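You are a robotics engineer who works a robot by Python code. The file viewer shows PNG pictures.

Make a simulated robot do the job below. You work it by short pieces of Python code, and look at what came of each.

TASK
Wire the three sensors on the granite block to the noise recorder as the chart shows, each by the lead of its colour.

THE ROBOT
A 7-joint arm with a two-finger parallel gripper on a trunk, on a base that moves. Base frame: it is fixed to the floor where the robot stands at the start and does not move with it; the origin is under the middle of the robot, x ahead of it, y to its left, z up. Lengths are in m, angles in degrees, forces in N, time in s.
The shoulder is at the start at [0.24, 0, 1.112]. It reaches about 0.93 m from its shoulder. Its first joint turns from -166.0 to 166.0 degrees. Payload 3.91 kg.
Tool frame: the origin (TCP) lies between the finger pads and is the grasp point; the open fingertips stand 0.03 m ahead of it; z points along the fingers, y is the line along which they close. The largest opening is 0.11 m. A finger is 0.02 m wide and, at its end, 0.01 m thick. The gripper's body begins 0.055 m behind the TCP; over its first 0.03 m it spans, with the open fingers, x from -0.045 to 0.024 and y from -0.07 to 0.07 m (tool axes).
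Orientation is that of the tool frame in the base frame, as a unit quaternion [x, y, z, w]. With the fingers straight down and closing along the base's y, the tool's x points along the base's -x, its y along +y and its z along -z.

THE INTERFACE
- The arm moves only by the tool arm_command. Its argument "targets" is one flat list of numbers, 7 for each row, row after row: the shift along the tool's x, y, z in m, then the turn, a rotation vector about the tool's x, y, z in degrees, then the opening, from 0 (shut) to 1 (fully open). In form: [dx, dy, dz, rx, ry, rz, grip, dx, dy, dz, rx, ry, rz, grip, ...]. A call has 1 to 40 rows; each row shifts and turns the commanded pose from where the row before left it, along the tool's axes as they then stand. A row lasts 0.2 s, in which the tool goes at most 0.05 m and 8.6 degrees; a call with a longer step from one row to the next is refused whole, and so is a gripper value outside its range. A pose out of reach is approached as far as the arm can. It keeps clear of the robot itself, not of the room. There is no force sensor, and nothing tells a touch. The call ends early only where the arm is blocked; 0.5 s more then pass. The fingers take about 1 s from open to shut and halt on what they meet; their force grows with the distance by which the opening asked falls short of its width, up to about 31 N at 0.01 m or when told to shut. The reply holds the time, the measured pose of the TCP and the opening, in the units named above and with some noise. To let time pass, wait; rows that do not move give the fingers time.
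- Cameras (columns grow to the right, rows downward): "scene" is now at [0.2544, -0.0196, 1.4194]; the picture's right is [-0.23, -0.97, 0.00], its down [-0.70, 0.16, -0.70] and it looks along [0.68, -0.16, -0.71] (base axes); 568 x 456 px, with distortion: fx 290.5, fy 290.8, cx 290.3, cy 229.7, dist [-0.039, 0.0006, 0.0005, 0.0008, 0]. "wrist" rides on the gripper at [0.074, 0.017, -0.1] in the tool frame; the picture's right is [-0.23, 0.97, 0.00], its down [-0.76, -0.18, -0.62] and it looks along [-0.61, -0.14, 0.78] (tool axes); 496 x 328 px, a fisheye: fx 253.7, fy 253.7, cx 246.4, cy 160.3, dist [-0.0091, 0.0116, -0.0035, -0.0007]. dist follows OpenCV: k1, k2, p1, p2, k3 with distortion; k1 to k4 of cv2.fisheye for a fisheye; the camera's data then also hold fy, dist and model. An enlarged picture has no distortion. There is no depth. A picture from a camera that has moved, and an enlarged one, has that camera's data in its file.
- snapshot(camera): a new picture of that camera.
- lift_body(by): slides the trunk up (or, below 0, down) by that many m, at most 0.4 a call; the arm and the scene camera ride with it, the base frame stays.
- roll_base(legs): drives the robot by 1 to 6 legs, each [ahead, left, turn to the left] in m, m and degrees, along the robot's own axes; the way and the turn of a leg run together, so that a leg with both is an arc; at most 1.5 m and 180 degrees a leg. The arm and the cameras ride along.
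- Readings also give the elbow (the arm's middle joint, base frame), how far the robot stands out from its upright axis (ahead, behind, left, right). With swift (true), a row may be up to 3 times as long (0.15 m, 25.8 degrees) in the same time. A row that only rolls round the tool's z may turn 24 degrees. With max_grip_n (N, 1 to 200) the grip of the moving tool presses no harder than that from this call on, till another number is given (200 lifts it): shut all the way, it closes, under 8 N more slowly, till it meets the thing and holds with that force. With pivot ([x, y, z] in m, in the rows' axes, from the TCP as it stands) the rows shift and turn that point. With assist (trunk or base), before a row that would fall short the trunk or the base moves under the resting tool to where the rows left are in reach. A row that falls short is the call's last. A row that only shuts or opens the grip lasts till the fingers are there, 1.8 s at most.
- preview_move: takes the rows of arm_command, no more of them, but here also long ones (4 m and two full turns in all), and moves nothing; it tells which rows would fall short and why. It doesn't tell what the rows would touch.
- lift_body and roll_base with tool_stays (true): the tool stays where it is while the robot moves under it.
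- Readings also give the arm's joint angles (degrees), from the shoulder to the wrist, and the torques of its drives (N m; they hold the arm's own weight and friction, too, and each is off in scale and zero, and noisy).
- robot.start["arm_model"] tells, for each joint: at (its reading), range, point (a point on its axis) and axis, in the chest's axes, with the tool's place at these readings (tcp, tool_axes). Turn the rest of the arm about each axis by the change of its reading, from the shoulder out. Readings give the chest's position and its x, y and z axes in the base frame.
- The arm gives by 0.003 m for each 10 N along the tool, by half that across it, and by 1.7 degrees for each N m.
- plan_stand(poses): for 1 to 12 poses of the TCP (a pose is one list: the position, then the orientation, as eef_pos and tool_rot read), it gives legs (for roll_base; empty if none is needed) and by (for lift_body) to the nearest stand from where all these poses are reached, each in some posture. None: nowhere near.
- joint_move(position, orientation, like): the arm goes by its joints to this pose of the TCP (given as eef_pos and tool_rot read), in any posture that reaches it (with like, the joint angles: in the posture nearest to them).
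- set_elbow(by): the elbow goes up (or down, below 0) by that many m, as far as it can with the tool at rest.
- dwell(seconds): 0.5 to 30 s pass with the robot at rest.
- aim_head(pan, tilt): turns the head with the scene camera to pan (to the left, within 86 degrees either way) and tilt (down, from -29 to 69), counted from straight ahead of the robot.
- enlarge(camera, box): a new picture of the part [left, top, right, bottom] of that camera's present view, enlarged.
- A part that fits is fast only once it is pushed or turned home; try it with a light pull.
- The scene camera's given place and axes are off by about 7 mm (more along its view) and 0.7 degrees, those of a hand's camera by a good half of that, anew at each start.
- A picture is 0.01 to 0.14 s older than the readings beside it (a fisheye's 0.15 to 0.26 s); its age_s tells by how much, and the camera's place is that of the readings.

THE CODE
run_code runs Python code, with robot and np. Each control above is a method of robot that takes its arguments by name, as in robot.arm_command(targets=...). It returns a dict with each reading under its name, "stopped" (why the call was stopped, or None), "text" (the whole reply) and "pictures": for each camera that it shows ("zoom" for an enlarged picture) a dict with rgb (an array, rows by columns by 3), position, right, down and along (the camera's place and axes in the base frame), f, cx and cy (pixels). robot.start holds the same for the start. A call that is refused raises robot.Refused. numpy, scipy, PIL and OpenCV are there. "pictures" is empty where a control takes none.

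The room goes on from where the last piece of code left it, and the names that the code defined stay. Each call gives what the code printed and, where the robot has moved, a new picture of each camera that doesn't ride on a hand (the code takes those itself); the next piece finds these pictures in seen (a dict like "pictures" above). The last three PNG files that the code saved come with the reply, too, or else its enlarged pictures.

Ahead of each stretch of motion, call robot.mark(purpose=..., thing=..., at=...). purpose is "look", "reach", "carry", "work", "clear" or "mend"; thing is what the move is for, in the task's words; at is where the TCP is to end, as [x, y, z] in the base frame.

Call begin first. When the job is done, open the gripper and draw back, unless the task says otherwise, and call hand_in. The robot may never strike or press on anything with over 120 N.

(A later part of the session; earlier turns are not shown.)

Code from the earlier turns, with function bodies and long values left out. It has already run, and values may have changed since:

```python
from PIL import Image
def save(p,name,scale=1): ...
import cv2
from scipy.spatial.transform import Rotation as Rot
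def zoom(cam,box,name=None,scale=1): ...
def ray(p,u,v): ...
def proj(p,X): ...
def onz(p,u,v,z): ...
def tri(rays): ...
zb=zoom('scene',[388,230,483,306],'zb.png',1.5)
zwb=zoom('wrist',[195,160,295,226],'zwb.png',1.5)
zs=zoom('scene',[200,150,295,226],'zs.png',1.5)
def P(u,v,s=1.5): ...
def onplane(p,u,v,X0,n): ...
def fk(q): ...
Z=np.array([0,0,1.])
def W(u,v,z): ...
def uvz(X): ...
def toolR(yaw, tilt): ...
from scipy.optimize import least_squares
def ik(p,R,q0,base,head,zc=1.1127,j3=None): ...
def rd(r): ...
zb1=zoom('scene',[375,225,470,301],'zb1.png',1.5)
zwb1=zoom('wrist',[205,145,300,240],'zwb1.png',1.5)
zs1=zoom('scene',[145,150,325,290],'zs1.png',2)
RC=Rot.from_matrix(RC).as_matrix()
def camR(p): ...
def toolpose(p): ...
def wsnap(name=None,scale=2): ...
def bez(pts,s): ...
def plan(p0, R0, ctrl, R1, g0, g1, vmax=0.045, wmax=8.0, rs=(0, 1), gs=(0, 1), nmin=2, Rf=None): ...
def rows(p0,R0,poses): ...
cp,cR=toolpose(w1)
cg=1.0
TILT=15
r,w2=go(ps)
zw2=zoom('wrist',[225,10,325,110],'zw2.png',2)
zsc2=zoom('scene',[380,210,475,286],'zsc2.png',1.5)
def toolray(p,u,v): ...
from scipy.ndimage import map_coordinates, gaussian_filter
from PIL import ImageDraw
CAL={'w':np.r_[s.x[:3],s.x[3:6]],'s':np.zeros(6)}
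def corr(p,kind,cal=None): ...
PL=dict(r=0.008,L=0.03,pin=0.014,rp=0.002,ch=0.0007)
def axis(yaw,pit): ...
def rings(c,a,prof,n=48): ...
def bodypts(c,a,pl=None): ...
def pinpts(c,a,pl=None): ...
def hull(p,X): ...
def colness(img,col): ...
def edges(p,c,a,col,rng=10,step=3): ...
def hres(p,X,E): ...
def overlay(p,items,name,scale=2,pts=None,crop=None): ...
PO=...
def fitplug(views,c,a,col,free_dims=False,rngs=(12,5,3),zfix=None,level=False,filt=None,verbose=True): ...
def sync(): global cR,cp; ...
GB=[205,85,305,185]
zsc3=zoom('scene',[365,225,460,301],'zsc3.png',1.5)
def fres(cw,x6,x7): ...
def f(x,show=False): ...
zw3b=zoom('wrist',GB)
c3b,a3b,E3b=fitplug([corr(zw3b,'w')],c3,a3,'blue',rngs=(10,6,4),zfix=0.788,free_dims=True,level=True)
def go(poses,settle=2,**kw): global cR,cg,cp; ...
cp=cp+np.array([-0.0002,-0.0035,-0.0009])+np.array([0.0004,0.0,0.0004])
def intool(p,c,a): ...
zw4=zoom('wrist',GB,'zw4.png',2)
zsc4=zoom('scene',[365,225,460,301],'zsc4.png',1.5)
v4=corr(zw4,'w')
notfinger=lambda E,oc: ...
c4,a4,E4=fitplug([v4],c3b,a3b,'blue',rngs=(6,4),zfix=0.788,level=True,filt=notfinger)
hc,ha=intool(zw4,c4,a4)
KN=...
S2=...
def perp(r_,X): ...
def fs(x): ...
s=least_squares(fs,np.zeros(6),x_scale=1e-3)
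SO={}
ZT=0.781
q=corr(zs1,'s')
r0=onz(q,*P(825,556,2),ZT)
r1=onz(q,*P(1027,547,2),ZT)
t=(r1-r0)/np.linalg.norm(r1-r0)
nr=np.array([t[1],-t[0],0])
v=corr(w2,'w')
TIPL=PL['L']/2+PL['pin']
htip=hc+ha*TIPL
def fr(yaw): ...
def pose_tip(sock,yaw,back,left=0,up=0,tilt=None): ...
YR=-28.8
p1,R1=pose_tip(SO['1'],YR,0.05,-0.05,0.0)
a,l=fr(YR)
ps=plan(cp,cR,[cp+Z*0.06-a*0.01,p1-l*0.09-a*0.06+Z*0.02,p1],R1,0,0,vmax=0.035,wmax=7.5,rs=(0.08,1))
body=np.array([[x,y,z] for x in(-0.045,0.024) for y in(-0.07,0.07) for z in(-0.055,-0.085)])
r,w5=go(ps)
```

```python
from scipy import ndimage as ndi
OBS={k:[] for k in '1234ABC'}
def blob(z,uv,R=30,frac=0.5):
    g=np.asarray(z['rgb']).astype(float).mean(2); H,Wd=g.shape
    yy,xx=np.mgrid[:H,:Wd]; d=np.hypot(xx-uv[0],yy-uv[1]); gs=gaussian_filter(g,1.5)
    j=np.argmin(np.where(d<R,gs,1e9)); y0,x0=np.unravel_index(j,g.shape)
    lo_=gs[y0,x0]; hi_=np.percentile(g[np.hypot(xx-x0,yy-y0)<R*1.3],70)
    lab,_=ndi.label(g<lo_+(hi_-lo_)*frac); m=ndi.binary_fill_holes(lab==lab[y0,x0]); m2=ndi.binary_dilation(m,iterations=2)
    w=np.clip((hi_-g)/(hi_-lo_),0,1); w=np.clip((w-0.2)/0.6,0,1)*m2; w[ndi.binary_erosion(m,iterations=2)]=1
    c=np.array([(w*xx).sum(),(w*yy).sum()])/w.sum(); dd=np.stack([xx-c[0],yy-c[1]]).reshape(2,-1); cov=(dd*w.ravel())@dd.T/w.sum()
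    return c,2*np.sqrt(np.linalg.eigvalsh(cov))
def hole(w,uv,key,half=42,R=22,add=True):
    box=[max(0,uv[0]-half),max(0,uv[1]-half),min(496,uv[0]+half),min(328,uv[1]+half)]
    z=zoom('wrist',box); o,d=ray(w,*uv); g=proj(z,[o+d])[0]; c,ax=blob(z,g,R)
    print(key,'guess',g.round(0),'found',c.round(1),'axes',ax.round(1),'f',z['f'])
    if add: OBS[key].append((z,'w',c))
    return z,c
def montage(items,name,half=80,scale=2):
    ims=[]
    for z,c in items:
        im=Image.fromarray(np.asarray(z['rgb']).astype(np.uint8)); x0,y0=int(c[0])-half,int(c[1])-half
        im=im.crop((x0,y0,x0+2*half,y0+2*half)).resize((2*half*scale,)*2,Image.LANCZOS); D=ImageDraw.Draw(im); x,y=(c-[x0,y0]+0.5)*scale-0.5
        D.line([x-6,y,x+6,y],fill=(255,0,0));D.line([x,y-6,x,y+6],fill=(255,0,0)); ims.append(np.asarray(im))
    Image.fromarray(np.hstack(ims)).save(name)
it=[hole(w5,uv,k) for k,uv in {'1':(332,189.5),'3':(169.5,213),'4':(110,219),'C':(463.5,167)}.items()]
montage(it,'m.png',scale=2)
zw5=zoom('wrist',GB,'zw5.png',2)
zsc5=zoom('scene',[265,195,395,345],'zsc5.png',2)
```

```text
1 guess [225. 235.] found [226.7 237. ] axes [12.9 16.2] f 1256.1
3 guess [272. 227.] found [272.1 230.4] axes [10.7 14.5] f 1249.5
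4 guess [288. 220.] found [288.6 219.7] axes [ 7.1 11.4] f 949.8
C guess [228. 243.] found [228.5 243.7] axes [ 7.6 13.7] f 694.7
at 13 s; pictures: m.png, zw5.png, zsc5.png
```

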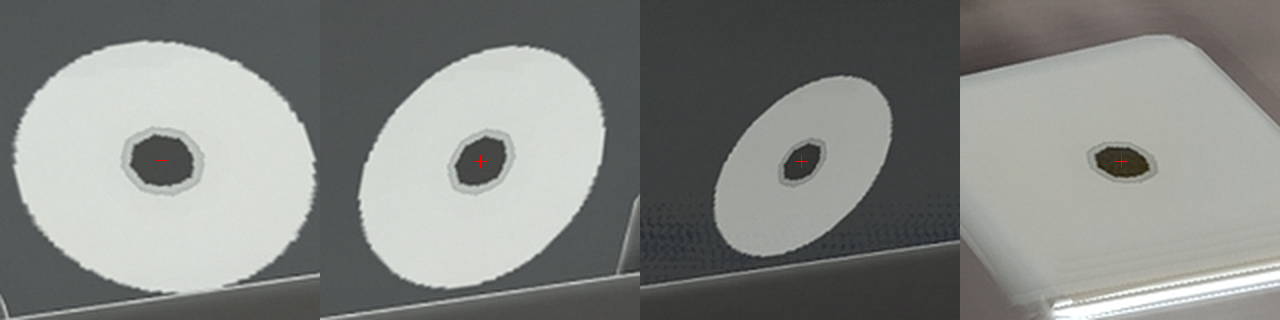

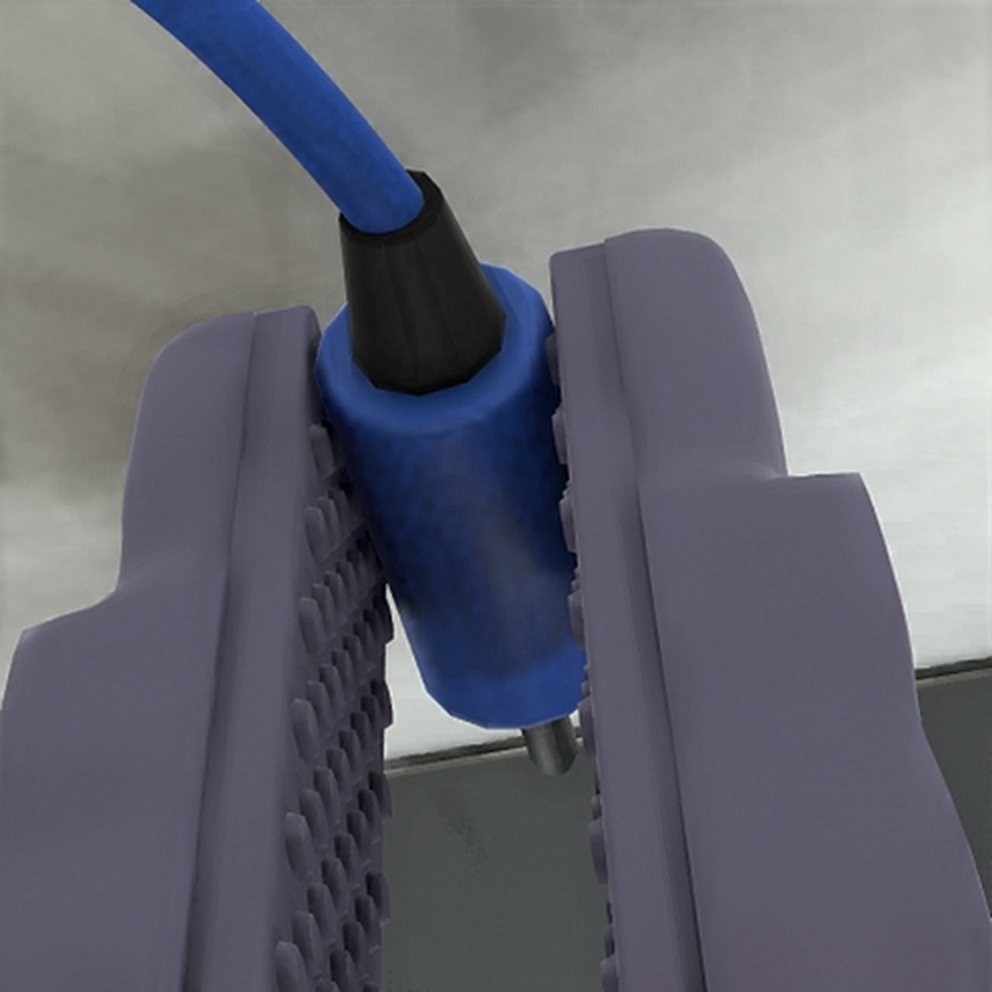

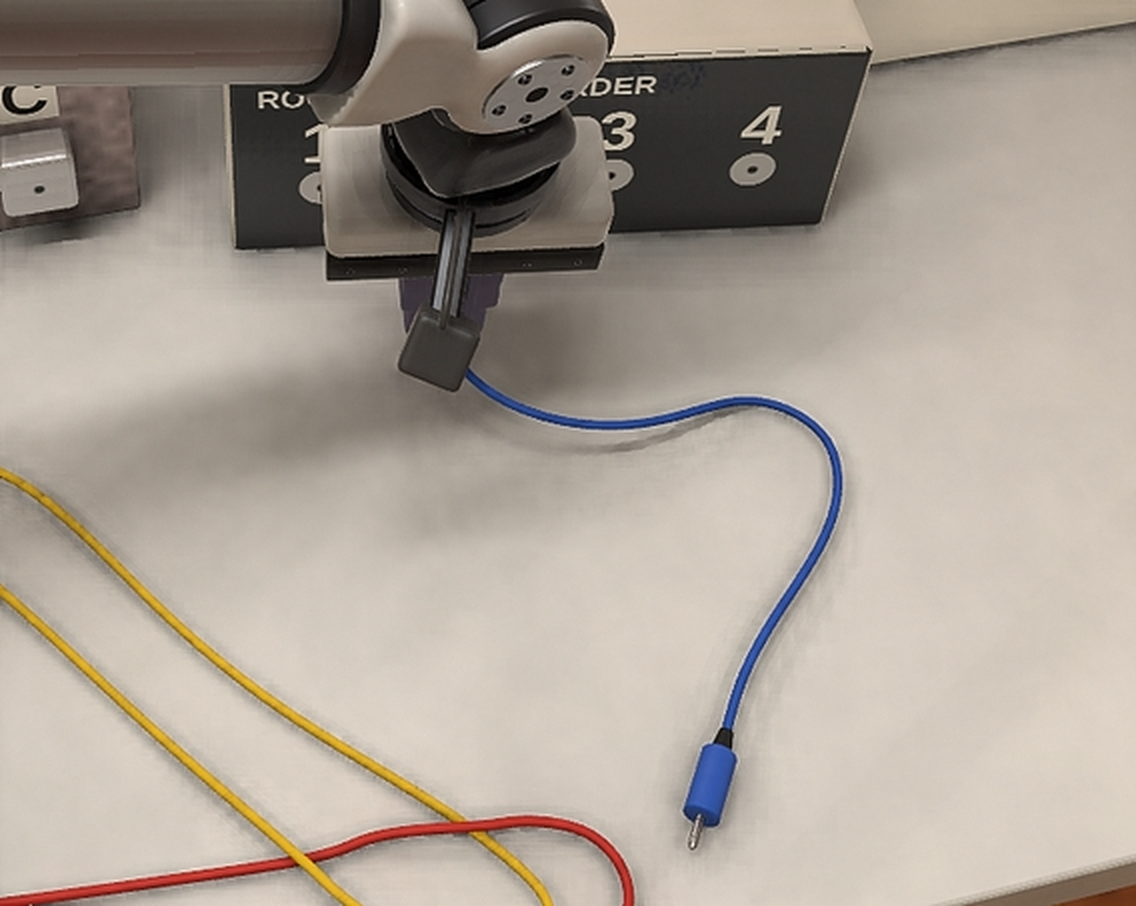

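```python
zq=zoom('scene',[310,180,405,256]); c,ax=blob(zq,proj(zq,[sum(ray(zsc5,*P(752,169,2)))])[0],8); OBS['4'].append((zq,'s',c)); print(c,ax)
c,ax=blob(zs1,P(913,493,2),4); OBS['1'].append((zs1,'s',c)); print(c,ax)
for k in 'ABC':
    c,ax=blob(zs1,P(*S2[k][1],2),4); OBS[k].append((zs1,'s',c))
    c,ax=blob(zs,P(*S2[k][0]),8); OBS[k].append((zs,'s',c))
def solve(k,kinds='ws',last=None):
    ob=[o for o in OBS[k] if o[1] in kinds]
    if last: ob=ob[-last:]
    X,e=tri([ray(corr(p,kd),*uv) for p,kd,uv in ob]); print(k,kinds,X,np.round(np.array(e)*1000,2)); return X
for k in '14C': solve(k)
print(toolpose(w5)[0]+toolpose(w5)[1]@htip)
for k in '134':
    for zz in (0.819,0.821,0.823):
        p,kd,uv=OBS[k][0]; print(k,onz(corr(p,'w'),*uv,zz))
```

```text
[303.0795 257.5691] [3.3245 5.1858]
[456.2117 246.1621] [1.8887 2.8964]
1 ws [ 0.946  -0.2675  0.822 ] [0.72 0.72]
4 ws [ 0.8402 -0.4482  0.8259] [1.6 1.6]
C ws [ 1.0117 -0.1484  0.8279] [1.17 0.37 0.88]
[ 0.8767 -0.2874  0.8196]
1 [ 0.9522 -0.2702  0.819 ]
1 [ 0.9485 -0.269   0.821 ]
1 [ 0.9447 -0.2678  0.823 ]
3 [ 0.8798 -0.3995  0.819 ]
3 [ 0.8775 -0.3957  0.821 ]
3 [ 0.8752 -0.3918  0.823 ]
4 [ 0.8435 -0.4638  0.819 ]
4 [ 0.842  -0.4587  0.821 ]
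4 [ 0.8404 -0.4536  0.823 ]
at 13 s; pictures: 055_zoom.png
```

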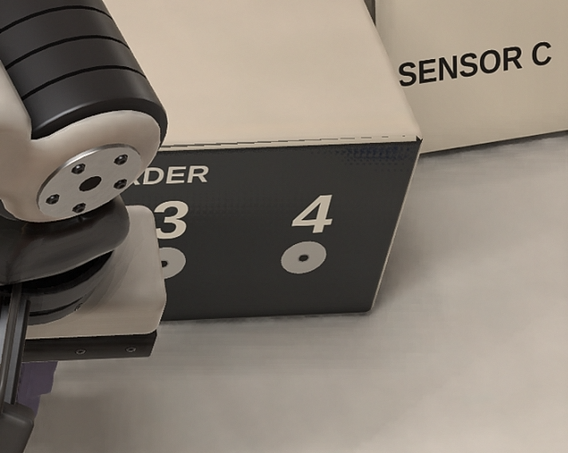

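```python
YR=-29.0
SO['1']=np.array([0.9465,-0.2682,0.8220])
p2,R2=pose_tip(SO['1'],YR,0.012,0.002,0.0)
a,l=fr(YR)
p2c=p2+W(0.001,0.0005,0.001)
ps=plan(cp,cR,[p2c-a*0.025,p2c],R2,0,0,vmax=0.022)
r,w6=go(ps); save(w6,'w6.png',2)
HB=[222,115,302,195]
zw6=zoom('wrist',HB,'zw6.png',2)
```

```text
stopped None t 14.0 grip 0.0128 q [-31.0, 100.7, 109.5, 99.5, 95.9, 61.1, 118.7] elbow [0.7876, 0.1167, 1.1698] trunk [-0.627, 0.055]
torq [-0.78, 18.19, -9.03, -1.97, 0.55, -0.23, 0.13]
cmd [ 0.9044 -0.2417  0.8479] cam err uvz mm [-0.6685  0.7898 -2.0488] read err [-1.8611 -1.778  -2.1177] rot err [-0.3182  0.1536  0.1643]
at 14 s; pictures: scene, w6.png, zw6.png
```

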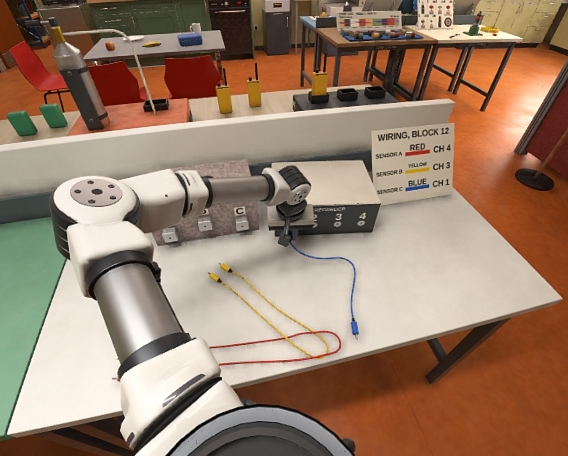

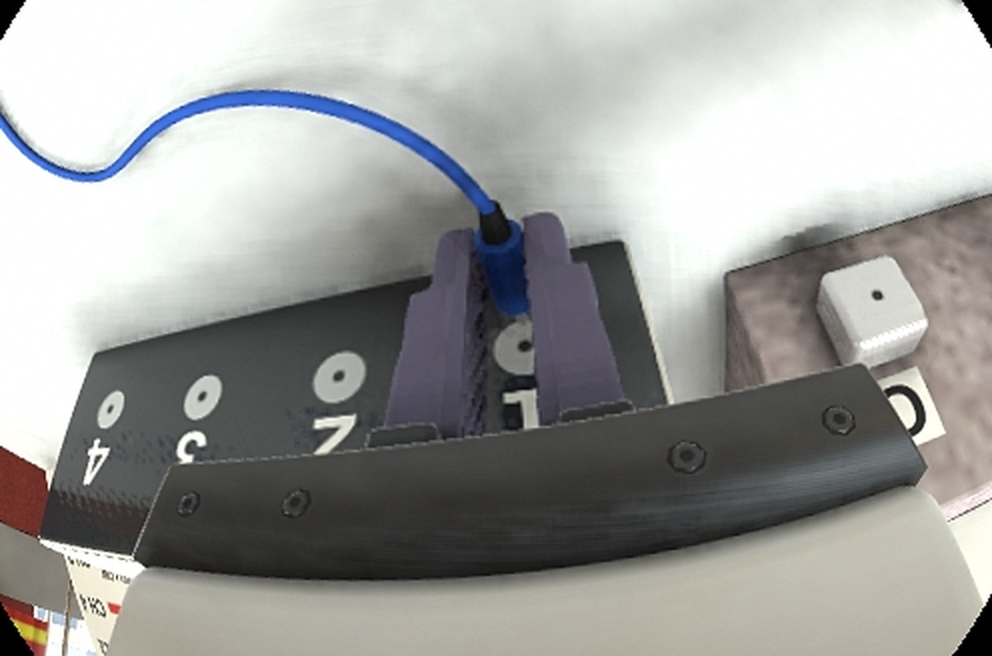

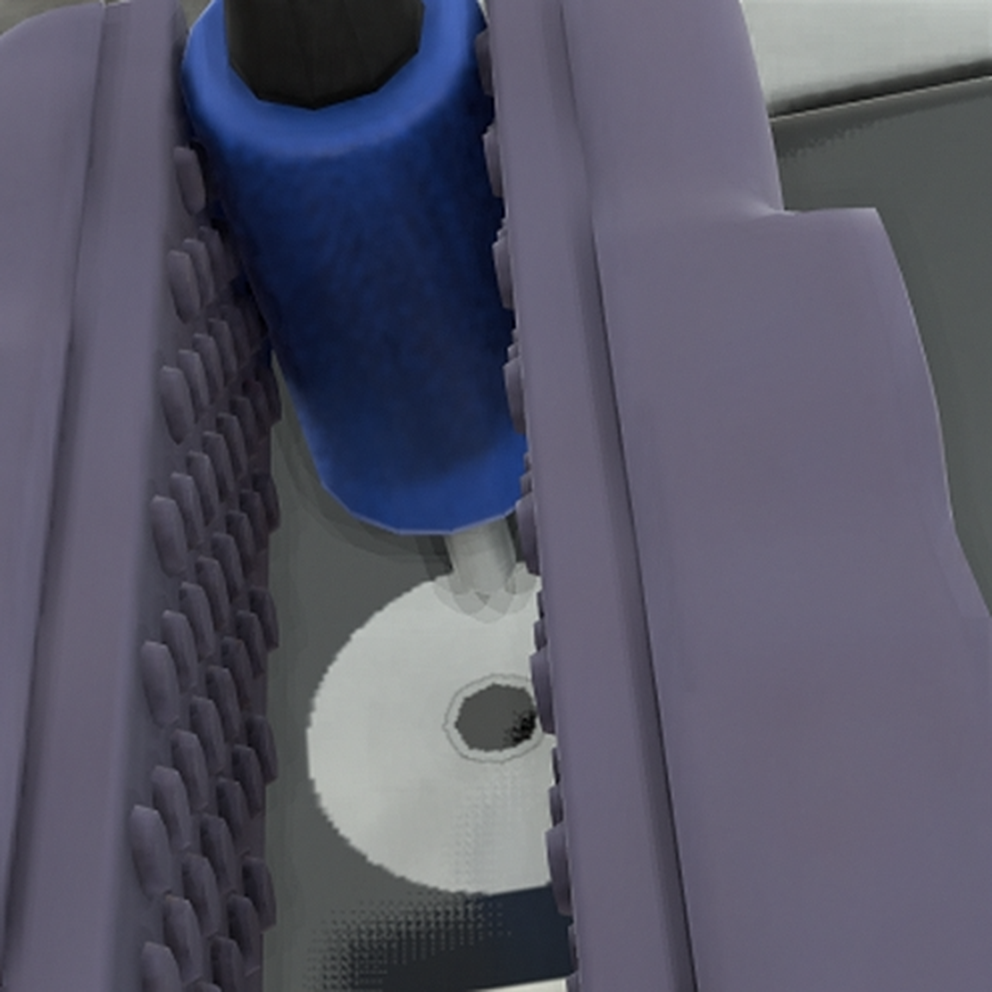

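```python
OBS['2']=[]
OBS['1'].append((zw6,'w',np.array(P(497,718,2))))
it=[hole(w6,uv,k) for k,uv in {'2':(169,188),'3':(101,198),'4':(54.5,204.5),'C':(438.5,147.3)}.items()]
montage(it+[(zw6,OBS['1'][-1][2])],'m.png',half=70,scale=2)
for k in '134C': solve(k,'w')
X=solve('1','w')
def rel(w,X,yaw):
    tp,tR=toolpose(w); tip=tp+tR@htip; a,l=fr(yaw); d=X-tip; print('tip',tip,'hole-tip (ahead,left,up) mm',np.array([d@a,d@l,d[2]])*1000); return d
rel(w6,X,YR)
p,kd,uv=OBS['1'][0]; print('radius from w5',16.2/p['f']*((X-corr(p,'w')['position'])@corr(p,'w')['along']))
```

```text
2 guess [269. 236.] found [271.4 237. ] axes [12.2 17.3] f 1291.5
3 guess [287. 225.] found [287.1 226.6] axes [ 7.5 13. ] f 947.9
4 guess [303. 218.] found [305.4 218.2] axes [4.5 9.7] f 671.0
C guess [199. 257.] found [199.1 258.2] axes [ 8.8 15.2] f 722.9
1 w [ 0.9519 -0.2699  0.8188] [0.44 0.44]
3 w [ 0.8809 -0.4014  0.8179] [0.04 0.04]
4 w [ 0.8454 -0.4698  0.8168] [0.1 0.1]
C w [ 1.0203 -0.1461  0.8251] [1.15 1.15]
1 w [ 0.9519 -0.2699  0.8188] [0.44 0.44]
tip [ 0.9377 -0.2596  0.821 ] hole-tip (ahead,left,up) mm [17.4648 -2.108  -2.2142]
radius from w5 0.0026496187400753195
at 14 s; pictures: m.png
```

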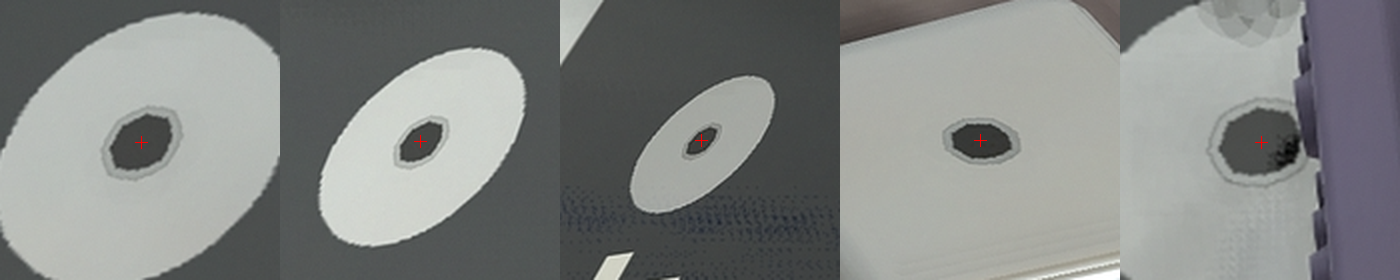

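```python
zq6=zoom('scene',[295,180,390,256],'zq6.png',2)
zl6=zoom('wrist',[10,130,190,290],'zl6.png',2)
zr6=zoom('wrist',[290,90,480,230],'zr6.png',2)
```

```text
at 14 s; pictures: zq6.png, zl6.png, zr6.png
```

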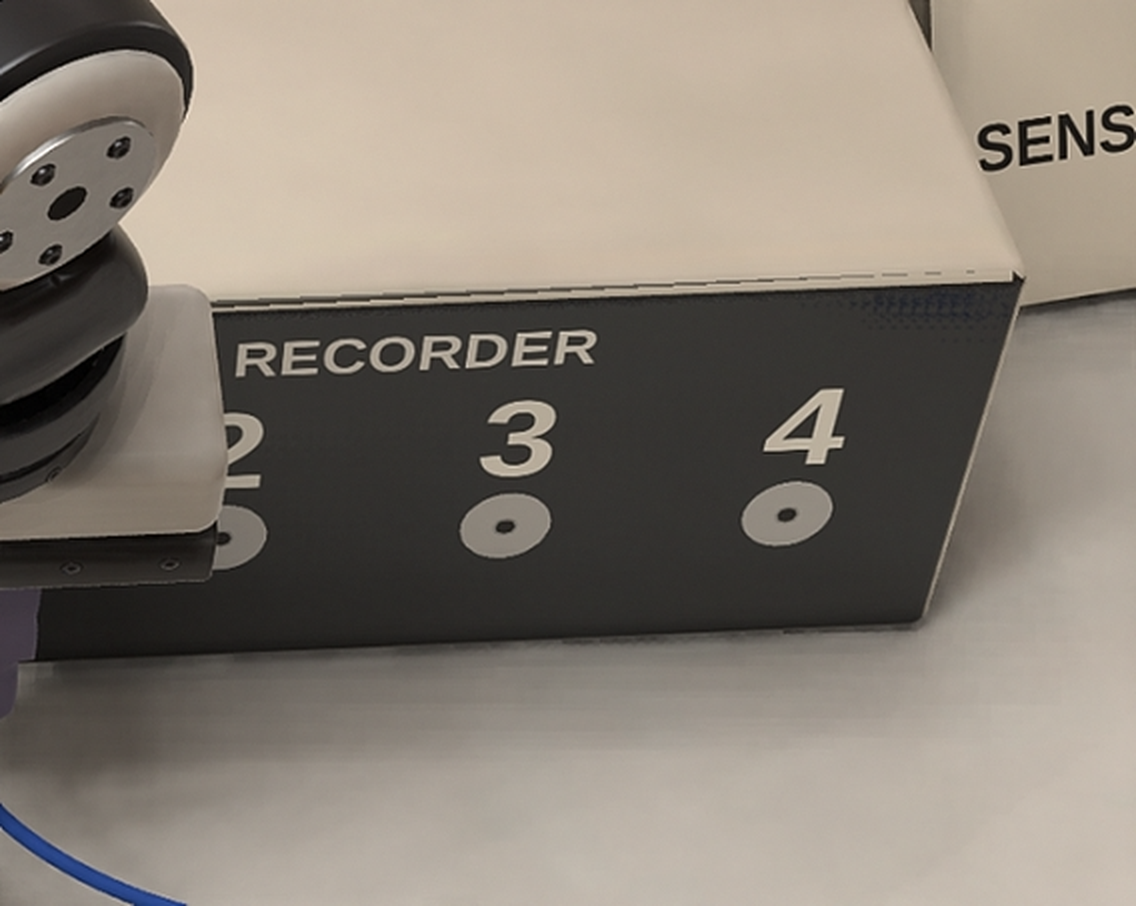

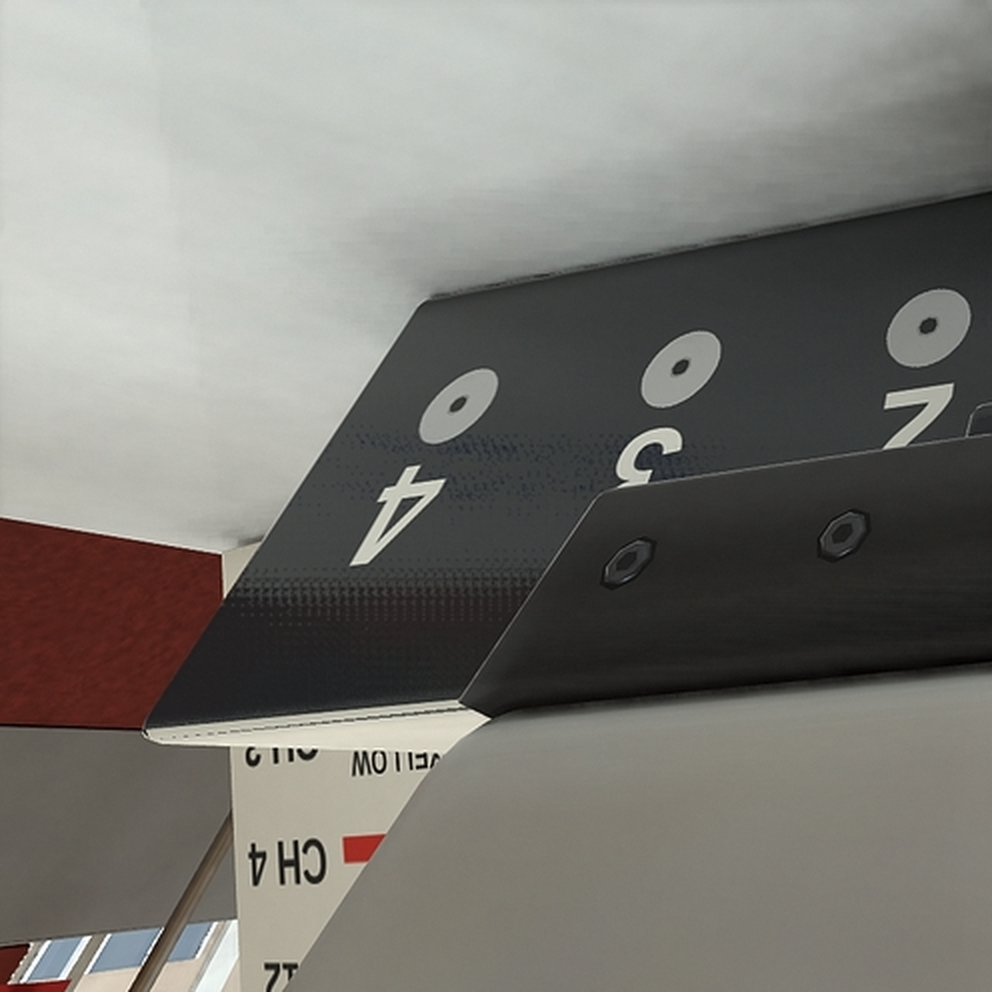

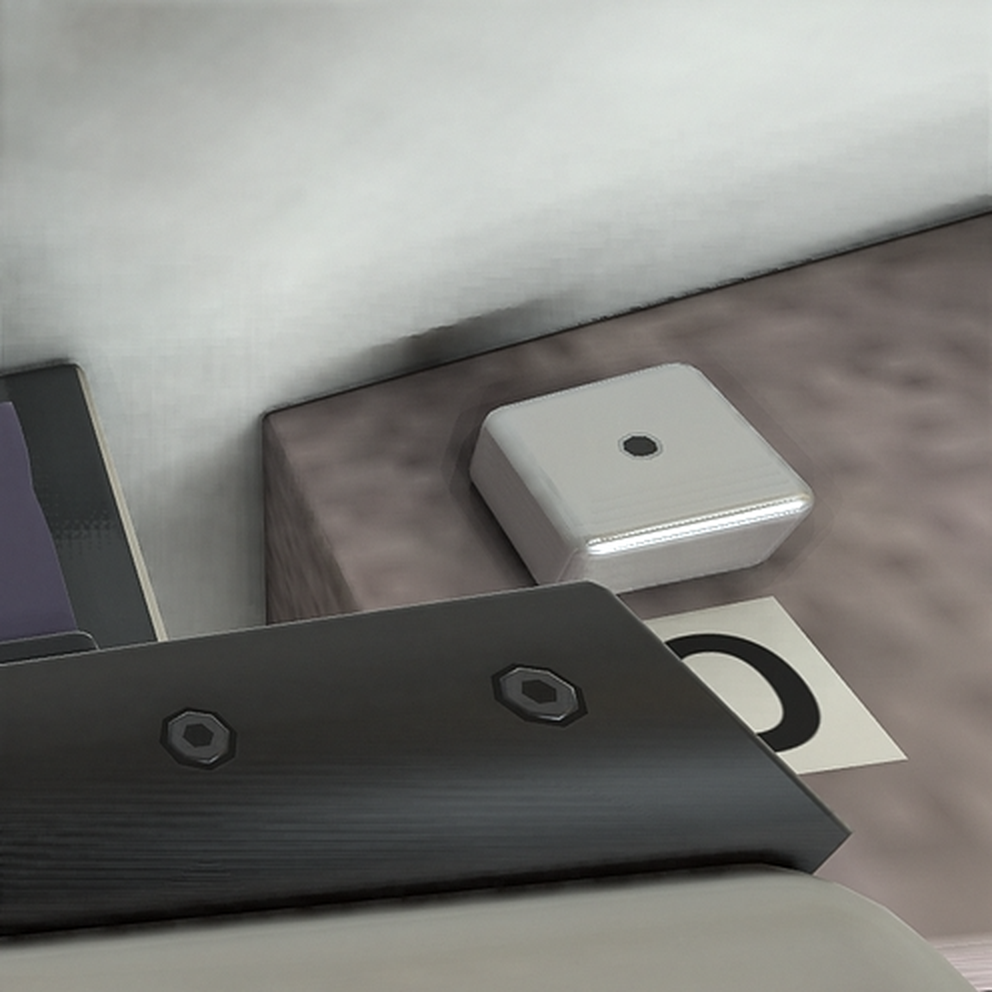

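```python
def crop(p,box,s):
    im=Image.fromarray(np.asarray(p['rgb']).astype(np.uint8)).crop(box); im=im.resize((im.width*s,im.height*s),Image.BICUBIC)
    a=np.asarray(im).astype(float); return Image.fromarray((255*(a/255)**0.7).astype(np.uint8))
crop(zsc2,(30,170,200,370),5).save('a.png'); crop(zsc3,(115,180,295,350),5).save('b.png'); crop(zsc4,(115,180,295,350),5).save('c.png')
```

```text
at 14 s; pictures: a.png, b.png, c.png
```

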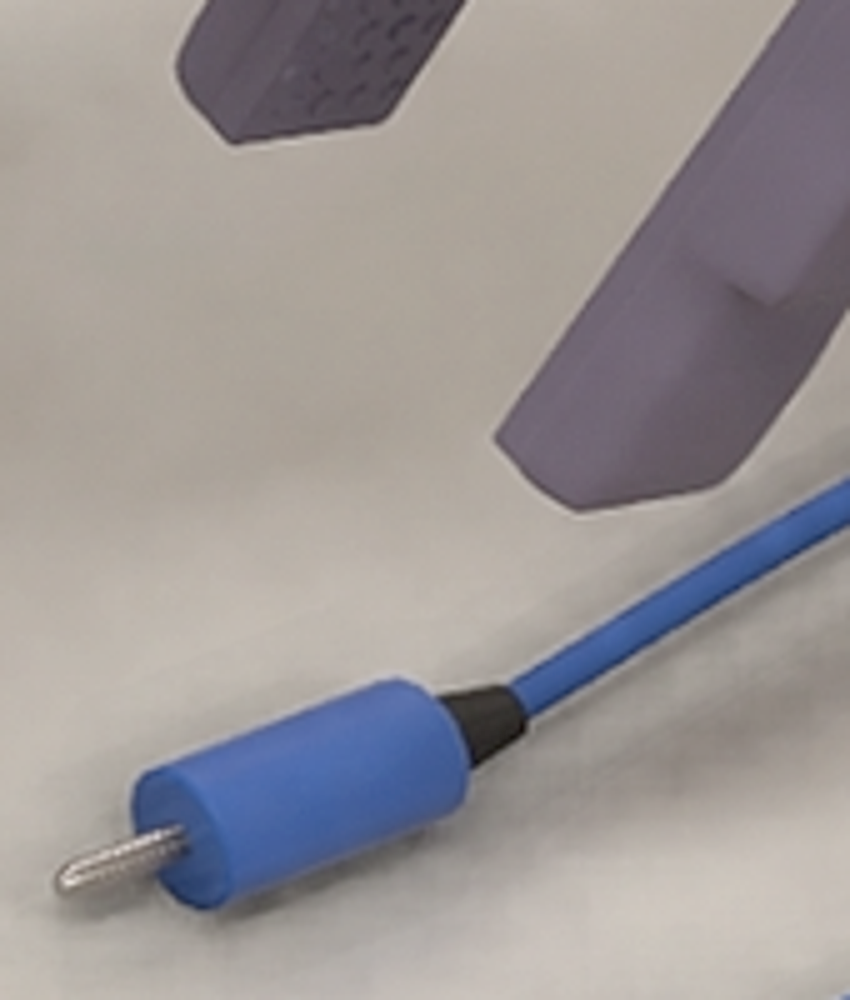

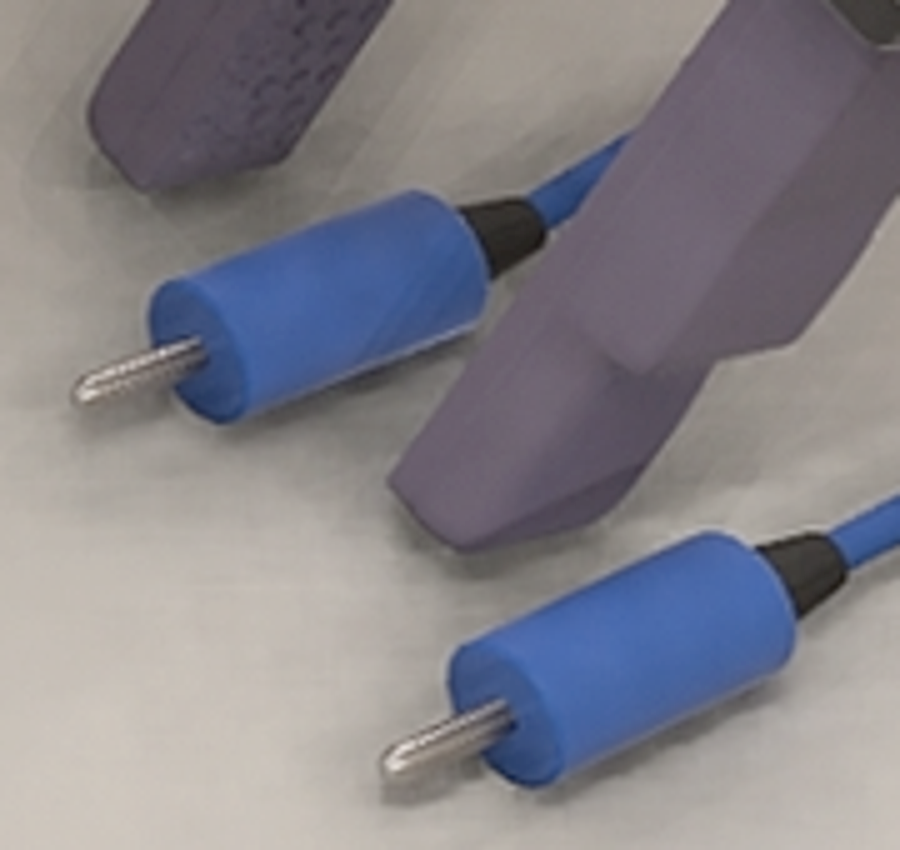

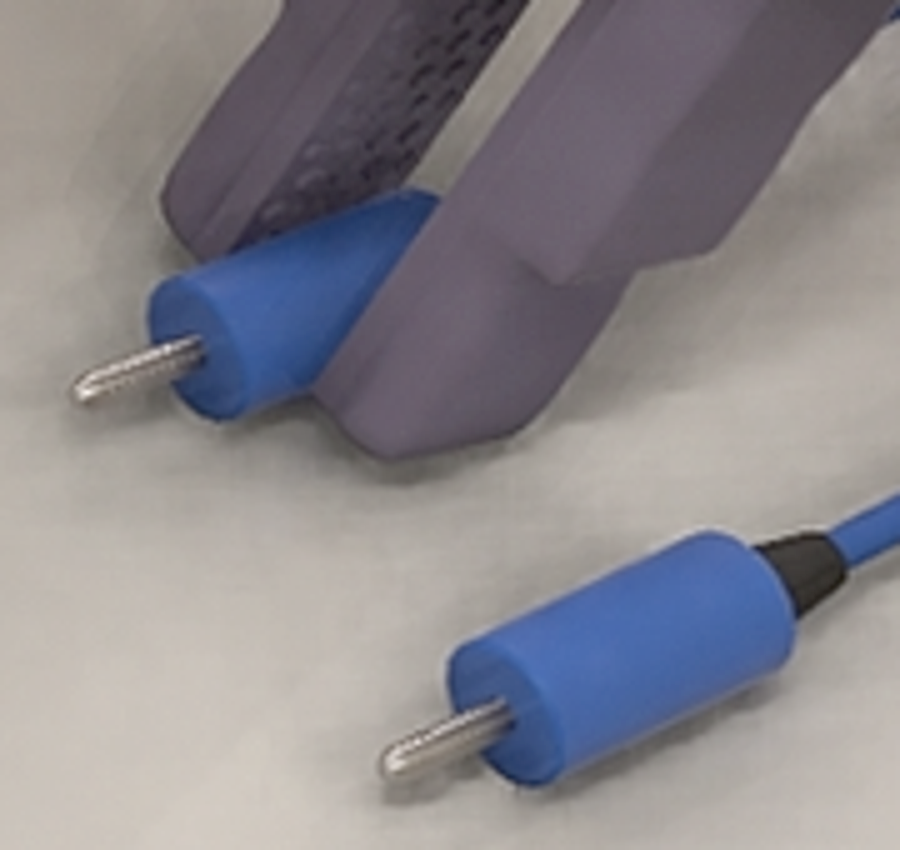

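```python
def Q(u,v,o,s=5): return np.array(P(u,v,s))+o
ob=[]  # (picture, kind, view id, point, uv, sigma px)
def add(p,kind,vid,pt,uv,sg): ob.append((p,kind,vid,pt,np.array(uv,float),sg))
for k,L in OBS.items():
    for p,kd,uv in L:
        vid={'w':'w5' if np.allclose(p['position'],w5['position']) else 'w6','s':'s0' if p is zs else 's1'}[kd]
        add(p,kd,vid,k,uv,0.4 if kd=='s' and p is not zs1 else 0.3 if p is zs1 else 0.6)
for k,uv in {'3':(505,526),'4':(787,515),'2':(223,538)}.items(): add(zq6,'s','s1',k,blob(zq6,P(*uv,2),6)[0] if k!='2' else P(*uv,2),0.4 if k!='2' else 0.7)
add(w5,'w','w5','2',P(495,407,2),0.5)
add(w2,'w','w2','4',P(198,293,2),0.6);add(w2,'w','w2','3',P(240,373,2),0.6);add(w2,'w','w2','2',P(271,428,2),0.8)
for pt,L in {'RB':[(zq6,'s','s1',P(922,621,2),1.2),(zl6,'w','w6',P(427,300,2),1.2),(w5,'w','w5',P(186,377,2),0.8),(w2,'w','w2',P(196,153,2),0.8)],
  'LB':[(zs1,'s','s1',P(825,556,2),0.8),(zr6,'w','w6',P(76,364,2),1.2),(w5,'w','w5',P(731,286,2),0.8)],
  'RT':[(zq6,'s','s1',P(1023,281,2),1.2),(zl6,'w','w6',P(146,728,2),1.5),(w2,'w','w2',P(98,384,2),1.0)],
  'br':[(zs,'s','s0',P(810,416),1.2),(zs1,'s','s1',P(724,513,2),0.8),(zr6,'w','w6',P(267,413,2),1.0),(w5,'w','w5',P(799,309,2),0.8)],
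  'n4':[(zq6,'s','s1',P(845,389,2),0.6),(zl6,'w','w6',P(351,565,2),0.7)],
  'Ctl':[(zs,'s','s0',P(634,188),0.8),(zs1,'s','s1',P(566,379,2),0.6),(zr6,'w','w6',P(907,758,2),0.6)],
  'Cbl':[(zs,'s','s0',P(637,258),0.8),(zs1,'s','s1',P(573,427,2),0.6),(zr6,'w','w6',P(773,597,2),0.6)],
  'ft':[(zb,'s','s0',P(40,215),1),(zwb,'w','w0',P(633,403),1),(zb1,'s','s1',P(109,386),1),(zwb1,'w','w1',P(674,303),1),(zw2,'w','w2',P(315,749,2),1),(zsc3,'s','s1',Q(87,392,(115,180)),0.6),(zw3b,'w','w3',np.array(P(549,749,2))+[1.4,2.6],1.2)],
  'nt':[(zb,'s','s0',P(86,324),1),(zwb,'w','w0',P(634,320),1),(zb1,'s','s1',P(202,497),1),(zwb1,'w','w1',P(635,215),1),(zw2,'w','w2',P(746,644,2),1),(zsc3,'s','s1',Q(395,764,(115,180)),0.6)],
  'fb':[(zb,'s','s0',P(193,205),1),(zwb,'w','w0',P(500,409),1),(zb1,'s','s1',P(243,335),1),(zwb1,'w','w1',P(537,343),1),(zw2,'w','w2',P(197,252,2),1.5),(zsc3,'s','s1',Q(535,219,(115,180)),0.8),(zw3b,'w','w3',np.array(P(394,197,2))+[1.4,2.6],2)],
  'nb':[(zb,'s','s0',P(243,307),1),(zwb,'w','w0',P(497,331),1),(zb1,'s','s1',P(333,436),1),(zwb1,'w','w1',P(497,263),1),(zw2,'w','w2',P(698,111,2),1.5),(zsc3,'s','s1',Q(837,556,(115,180)),0.8)],
  }.items():
    for p,kd,vid,uv,sg in L: add(p,kd,vid,pt,uv,sg)
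# finger corners seen by the scene camera: (picture, wrist picture of the same stop, view id, sx, sy, uv)
fsc=[(zsc2,w2,'w2s',-1,-1,Q(232,146,(30,170))),(zsc2,w2,'w2s',1,-1,Q(386,122,(30,170))),(zsc2,w2,'w2s',-1,1,Q(495,438,(30,170))),
     (zsc3,zw3b,'w3',-1,-1,Q(142,192,(115,180))),(zsc3,zw3b,'w3',1,-1,Q(286,161,(115,180))),(zsc3,zw3b,'w3',-1,1,Q(387,481,(115,180)))]
def nrm(p,uv):
    o,d=ray(p,*uv); c=camR(p).T@d; return c
def runBA(ob,VS,show=True,sp=0.001,sr=0.15):
    pts=sorted({o[3] for o in ob}-set('1234')); vids=list(VS)
    pre=[(np.array(p['position']),camR(p),kd,vid,pt,nrm(p,uv),sg/p['f']*(nrm(p,uv)[2] if 'dist' not in p else 1)) for p,kd,vid,pt,uv,sg in ob]
    X0={k:tri([ray(corr(o[0],o[1]),*o[4]) for o in ob if o[3]==k])[0] for k in pts}
    x0=np.r_[CAL['w'],CAL['s'],0.0005,0.00955,0.948,-0.269,0.821,np.radians(-29),0.073,np.zeros(6*len(vids)),np.concatenate([X0[k] for k in pts])]
    def unpack(x):
        dv={v:x[19+6*i:25+6*i] for i,v in enumerate(vids)}; j=19+6*len(vids)
        X={k:x[j+3*i:j+3*i+3] for i,k in enumerate(pts)}; l=np.array([-np.sin(x[17]),np.cos(x[17]),0])
        for i in range(4): X[str(i+1)]=x[14:17]-l*x[18]*i
        return dv,X
    def cam(x,dv,Rv,o,Rc,kd,vid):
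        c=x[:6] if kd=='w' else x[6:12]; F=Rc@RC.T if kd=='w' else Rc
        o=o+F@c[:3]; R=F@Rv[kd]@F.T@Rc
        return o+dv[vid][:3],Rv[vid]@R
    def f(x,det=False):
        dv,X=unpack(x); Rv={v:cv2.Rodrigues(d[3:].copy())[0] for v,d in dv.items()}; Rv['w']=cv2.Rodrigues(x[3:6].copy())[0];Rv['s']=cv2.Rodrigues(x[9:12].copy())[0]
        e=[]
        for o,Rc,kd,vid,pt,d,sg in pre:
            o,R=cam(x,dv,Rv,o,Rc,kd,vid); q=R.T@(X[pt]-o); q=q/np.linalg.norm(q); e.append((q-d)/sg)
            if det and np.linalg.norm(e[-1])>2: print('  resid',vid,pt,np.linalg.norm(e[-1]).round(1))
        for p,w,vid,sx,sy,uv in fsc:
            tp,tR=toolpose(w); Xf=tp+tR@np.array([sx*x[13],sy*(0.0176+x[12]),0.03]); oc=np.array(w['position']); Xf=oc+dv[vid][:3]+Rv[vid]@(Xf-oc)
            o,R=cam(x,dv,Rv,np.array(p['position']),camR(p),'s','s1'); q=R.T@(Xf-o); q/=np.linalg.norm(q); e.append((q-nrm(p,uv))*p['f']/0.6)
            if det: print('  finger',vid,np.linalg.norm(e[-1]).round(1))
        e+=[np.array(fres(x[:6],x[12],x[13]))/1.2,x[:3]/0.004,x[3:6]/np.radians(0.4),x[6:9]/0.006,x[9:12]/np.radians(0.6)]
        for v in vids: e+=[dv[v][:3]/(sp*VS[v]),dv[v][3:]/np.radians(sr*VS[v])]
        zz=[X[k][2] for k in('ft','nt','fb','nb')]; e.append((zz-np.mean(zz))/0.0003)
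        e.append([(X[k][2]-(np.mean(zz)-0.0066))/0.001 for k in('RB','LB','br')])
        return np.concatenate(e)
    s=least_squares(f,x0,x_scale=1e-3,loss='soft_l1',f_scale=2); x=s.x; dv,X=unpack(x)
    if show:
        f(x,True); print('cost',s.cost,'w',x[:3]*1000,np.degrees(x[3:6]),'s',x[6:9]*1000,np.degrees(x[9:12]),x[12:14]*1000); print('rec yaw',np.degrees(x[17]),'pitch',x[18])
        for v in vids: print(v,(dv[v][:3]*1000).round(2),np.degrees(dv[v][3:]).round(2))
        for k in X: print(k,X[k])
    return x,dv,X,s,unpack
VS={'s0':0.3,'s1':0.1,'w0':1,'w1':1.5,'w2':2,'w2s':1,'w3':1,'w5':1,'w6':1}
import time; t0=time.time()
x,dv,XB,sB,unp=runBA(ob,VS); print(time.time()-t0)
def totool(w,d,X):
    tp,tR=toolpose(w); oc=np.array(w['position']); return tR.T@(oc+Rot.from_rotvec(d[3:]).inv().apply(X-oc-d[:3])-tp)
print('tip sphere in tool at w3',totool(zw3b,dv['w3'],XB['ft']),'boot',totool(zw3b,dv['w3'],XB['fb']),' old',intool(zw3b,c3b,a3b)[0]+intool(zw3b,c3b,a3b)[1]*(TIPL-0.0015))
print('hole in tool at w6',totool(w6,dv['w6'],XB['1']))
```

```text
finger w2s 0.3
  finger w2s 0.4
  finger w2s 0.3
  finger w3 0.4
  finger w3 0.3
  finger w3 0.4
cost 24.977017960009228 w [-0.3475 -3.94    3.4167] [-0.0052  0.0211 -0.274 ] s [0.4159 0.0179 2.8526] [-0.1283  0.302  -0.052 ] [0.5495 9.562 ]
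rec yaw -28.73372916922561 pitch 0.0700505542666245
s0 [ 0.18 -0.   -0.02] [ 0.02 -0.05 -0.  ]
s1 [-0.02  0.01  0.  ] [-0.    0.01  0.  ]
w0 [-0.15 -0.02 -0.04] [-0.02  0.03  0.01]
w1 [-0.28  0.11  0.03] [0.   0.06 0.02]
w2 [-0.2  -1.36  2.22] [ 0.04 -0.08 -0.2 ]
w2s [-0.01 -0.35  0.3 ] [-0.   -0.    0.01]
w3 [-0.13  0.53 -0.59] [0.01 0.   0.02]
w5 [ 1.28  0.18 -0.19] [-0.07  0.01  0.39]
w6 [-0.83 -0.67  0.04] [-0.   -0.03 -0.19]
A [1.0732 0.0417 0.8316]
B [ 1.0417 -0.0531  0.8526]
C [ 1.0103 -0.1481  0.8293]
Cbl [ 1.038  -0.1416  0.8526]
Ctl [ 1.0372 -0.1417  0.8827]
LB [ 0.9667 -0.2293  0.7815]
RB [ 0.8244 -0.4908  0.78  ]
RT [ 0.8231 -0.4876  0.8968]
br [ 1.0182 -0.2026  0.7809]
fb [ 0.6894 -0.4729  0.7876]
ft [ 0.6973 -0.423   0.7875]
n4 [ 0.8397 -0.456   0.8655]
nb [ 0.6482 -0.4667  0.7876]
nt [ 0.6535 -0.4165  0.7874]
1 [ 0.9433 -0.2655  0.8247]
2 [ 0.9097 -0.3269  0.8247]
3 [ 0.876  -0.3883  0.8247]
4 [ 0.8423 -0.4498  0.8247]
17.8102285861969
tip sphere in tool at w3 [-0.0294 -0.      0.0336] boot [0.0193 0.0003 0.0203]  old [-0.0286  0.0001  0.0334]
hole in tool at w6 [-0.0396 -0.0011  0.0327]
at 14 s; pictures: none, as the robot has not moved
```

```python
def covof(fun,s):
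    J=s.jac; C=np.linalg.inv(J.T@J); f0=fun(s.x); G=np.array([(fun(s.x+1e-6*np.eye(len(s.x))[i])-f0)/1e-6 for i in range(len(s.x))]).T
    return f0,np.sqrt(np.diag(G@C@G.T))
t15=np.radians(TILT); A_t=np.array([-np.cos(t15),0,np.sin(t15)]); L_t=np.array([0,1,0.]); U_t=np.array([-np.sin(t15),0,-np.cos(t15)]); ALU=np.array([A_t,L_t,U_t])
def fun(x):
    dv,X=unp(x); return ALU@(totool(w6,dv['w6'],X['1'])-totool(zw3b,dv['w3'],X['ft'])-np.array([-0.0007,-0.0001,0.0003]))*1000
d,sd=covof(fun,sB); print(d,sd)
CAL['w']=x[:6].copy(); CAL['s']=x[6:12].copy(); SO={k:XB[k].copy() for k in '1234ABC'}; YR=np.degrees(x[17]); XB0=XB
htip=totool(zw3b,dv['w3'],XB['ft'])+np.array([-0.0007,-0.0001,0.0003])+A_t*0.0015
def nudge(al,le,up,vmax=0.01,g=None,**kw):
    tgt=cp+cR@(ALU.T@np.array([al,le,up])); return go(plan(cp,cR,[tgt],cR,cg,cg if g is None else g,vmax=vmax),**kw)
r,w7=nudge((d[0]-1.5-2.0)/1000,d[1]/1000,d[2]/1000)
zw7=zoom('wrist',HB,'zw7.png',2)
```

```text
[ 8.8825 -1.0448  3.5521] [0.5447 0.1675 0.4082]
stopped None t 14.9 grip 0.0128 q [-30.4, 100.7, 109.2, 98.3, 95.2, 61.4, 119.6] elbow [0.7884, 0.1127, 1.17] trunk [-0.627, 0.055]
torq [-0.81, 18.29, -9.32, -2.19, 0.59, -0.19, 0.09]
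cmd [ 0.9086 -0.2452  0.8515] cam err uvz mm [-0.5475 -1.0289 -1.9065] read err [-0.3184 -1.9652 -1.9698] rot err [-0.2449  0.0981  0.0282]
at 15 s; pictures: scene, zw7.png
```

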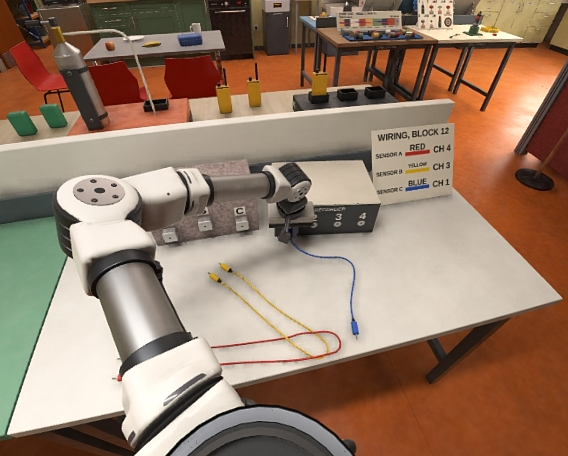

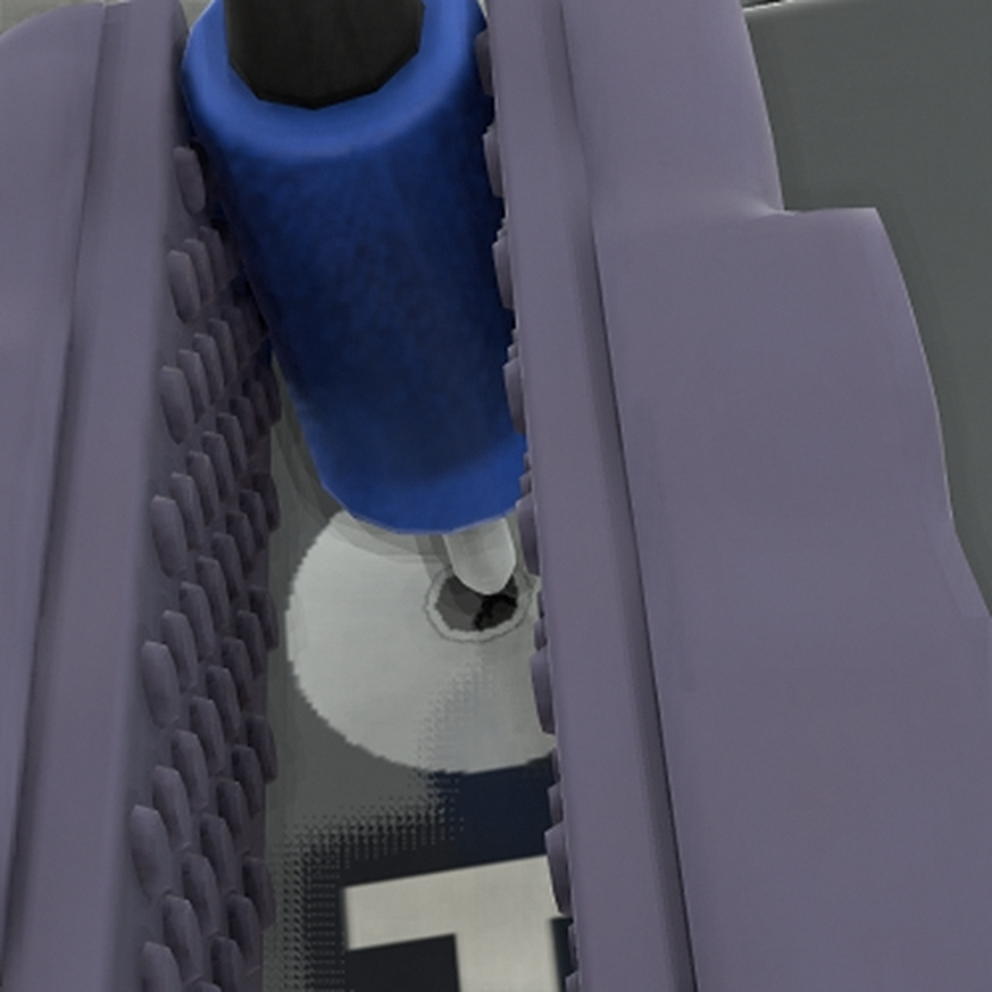

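```python
def pnp(w,obs,sp=0.0015,sr=0.25):
    # obs: (picture, uv, world point, sigma px); returns the pose correction of this wrist view
    pre=[(ray(corr(p,'w'),*uv),X,sg/p['f']) for p,uv,X,sg in obs]
    def f(d):
        R=Rot.from_rotvec(d[3:]).as_matrix(); e=[]
        for (o,v),X,sg in pre:
            q=X-o-d[:3]; e.append((q/np.linalg.norm(q)-R@v)/sg)
        return np.concatenate(e+[d[:3]/sp,d[3:]/np.radians(sr)])
    s=least_squares(f,np.zeros(6),x_scale=1e-3); print('pnp',(s.x[:3]*1000).round(2),np.degrees(s.x[3:]).round(2),'res',np.linalg.norm(s.fun[:-6].reshape(-1,3),axis=1).round(1)); return s.x
def holes(w,keys):
    out=[]
    for k in keys:
        uv=proj(corr(w,'w'),[SO[k]])[0]; z,c=hole(w,uv,k,add=False,R=24); out.append((z,c,SO[k],0.6))
    return out
o7=holes(w7,'234C')+[(zw7,P(477,598,2),SO['1'],0.7)]
d7=pnp(w7,o7)
def off(w,d,k): 
    e=ALU@(totool(w,d,SO[k])-htip)*1000; print('hole - tip (ahead,left,up) mm',e); return e
e=off(w7,d7,'1')
tp,tR=toolpose(w7); print('model tip sphere in picture',(proj(corr(zw7,'w'),[tp+tR@(htip-A_t*0.0015),tp+tR@htip])+0.5)*2-0.5)
```

```text
2 guess [268. 239.] found [260.7 238.8] axes [12.1 17.6] f 1300.2
3 guess [287. 229.] found [283.6 228.5] axes [ 7.4 13.2] f 947.9
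4 guess [303. 221.] found [301.4 220.4] axes [4.4 9.8] f 670.0
C guess [195. 263.] found [188.3 263.1] axes [ 8.5 14.9] f 699.2
pnp [0.55 1.25 0.36] [-0.04  0.   -0.05] res [0.2 0.  0.3 0.1 0.2]
hole - tip (ahead,left,up) mm [ 1.2698 -0.7396 -0.4331]
model tip sphere in picture [[482.783  573.2059]
 [487.3807 588.9233]]
at 15 s; pictures: 072_zoom.png, 073_zoom.png, 074_zoom.png
```

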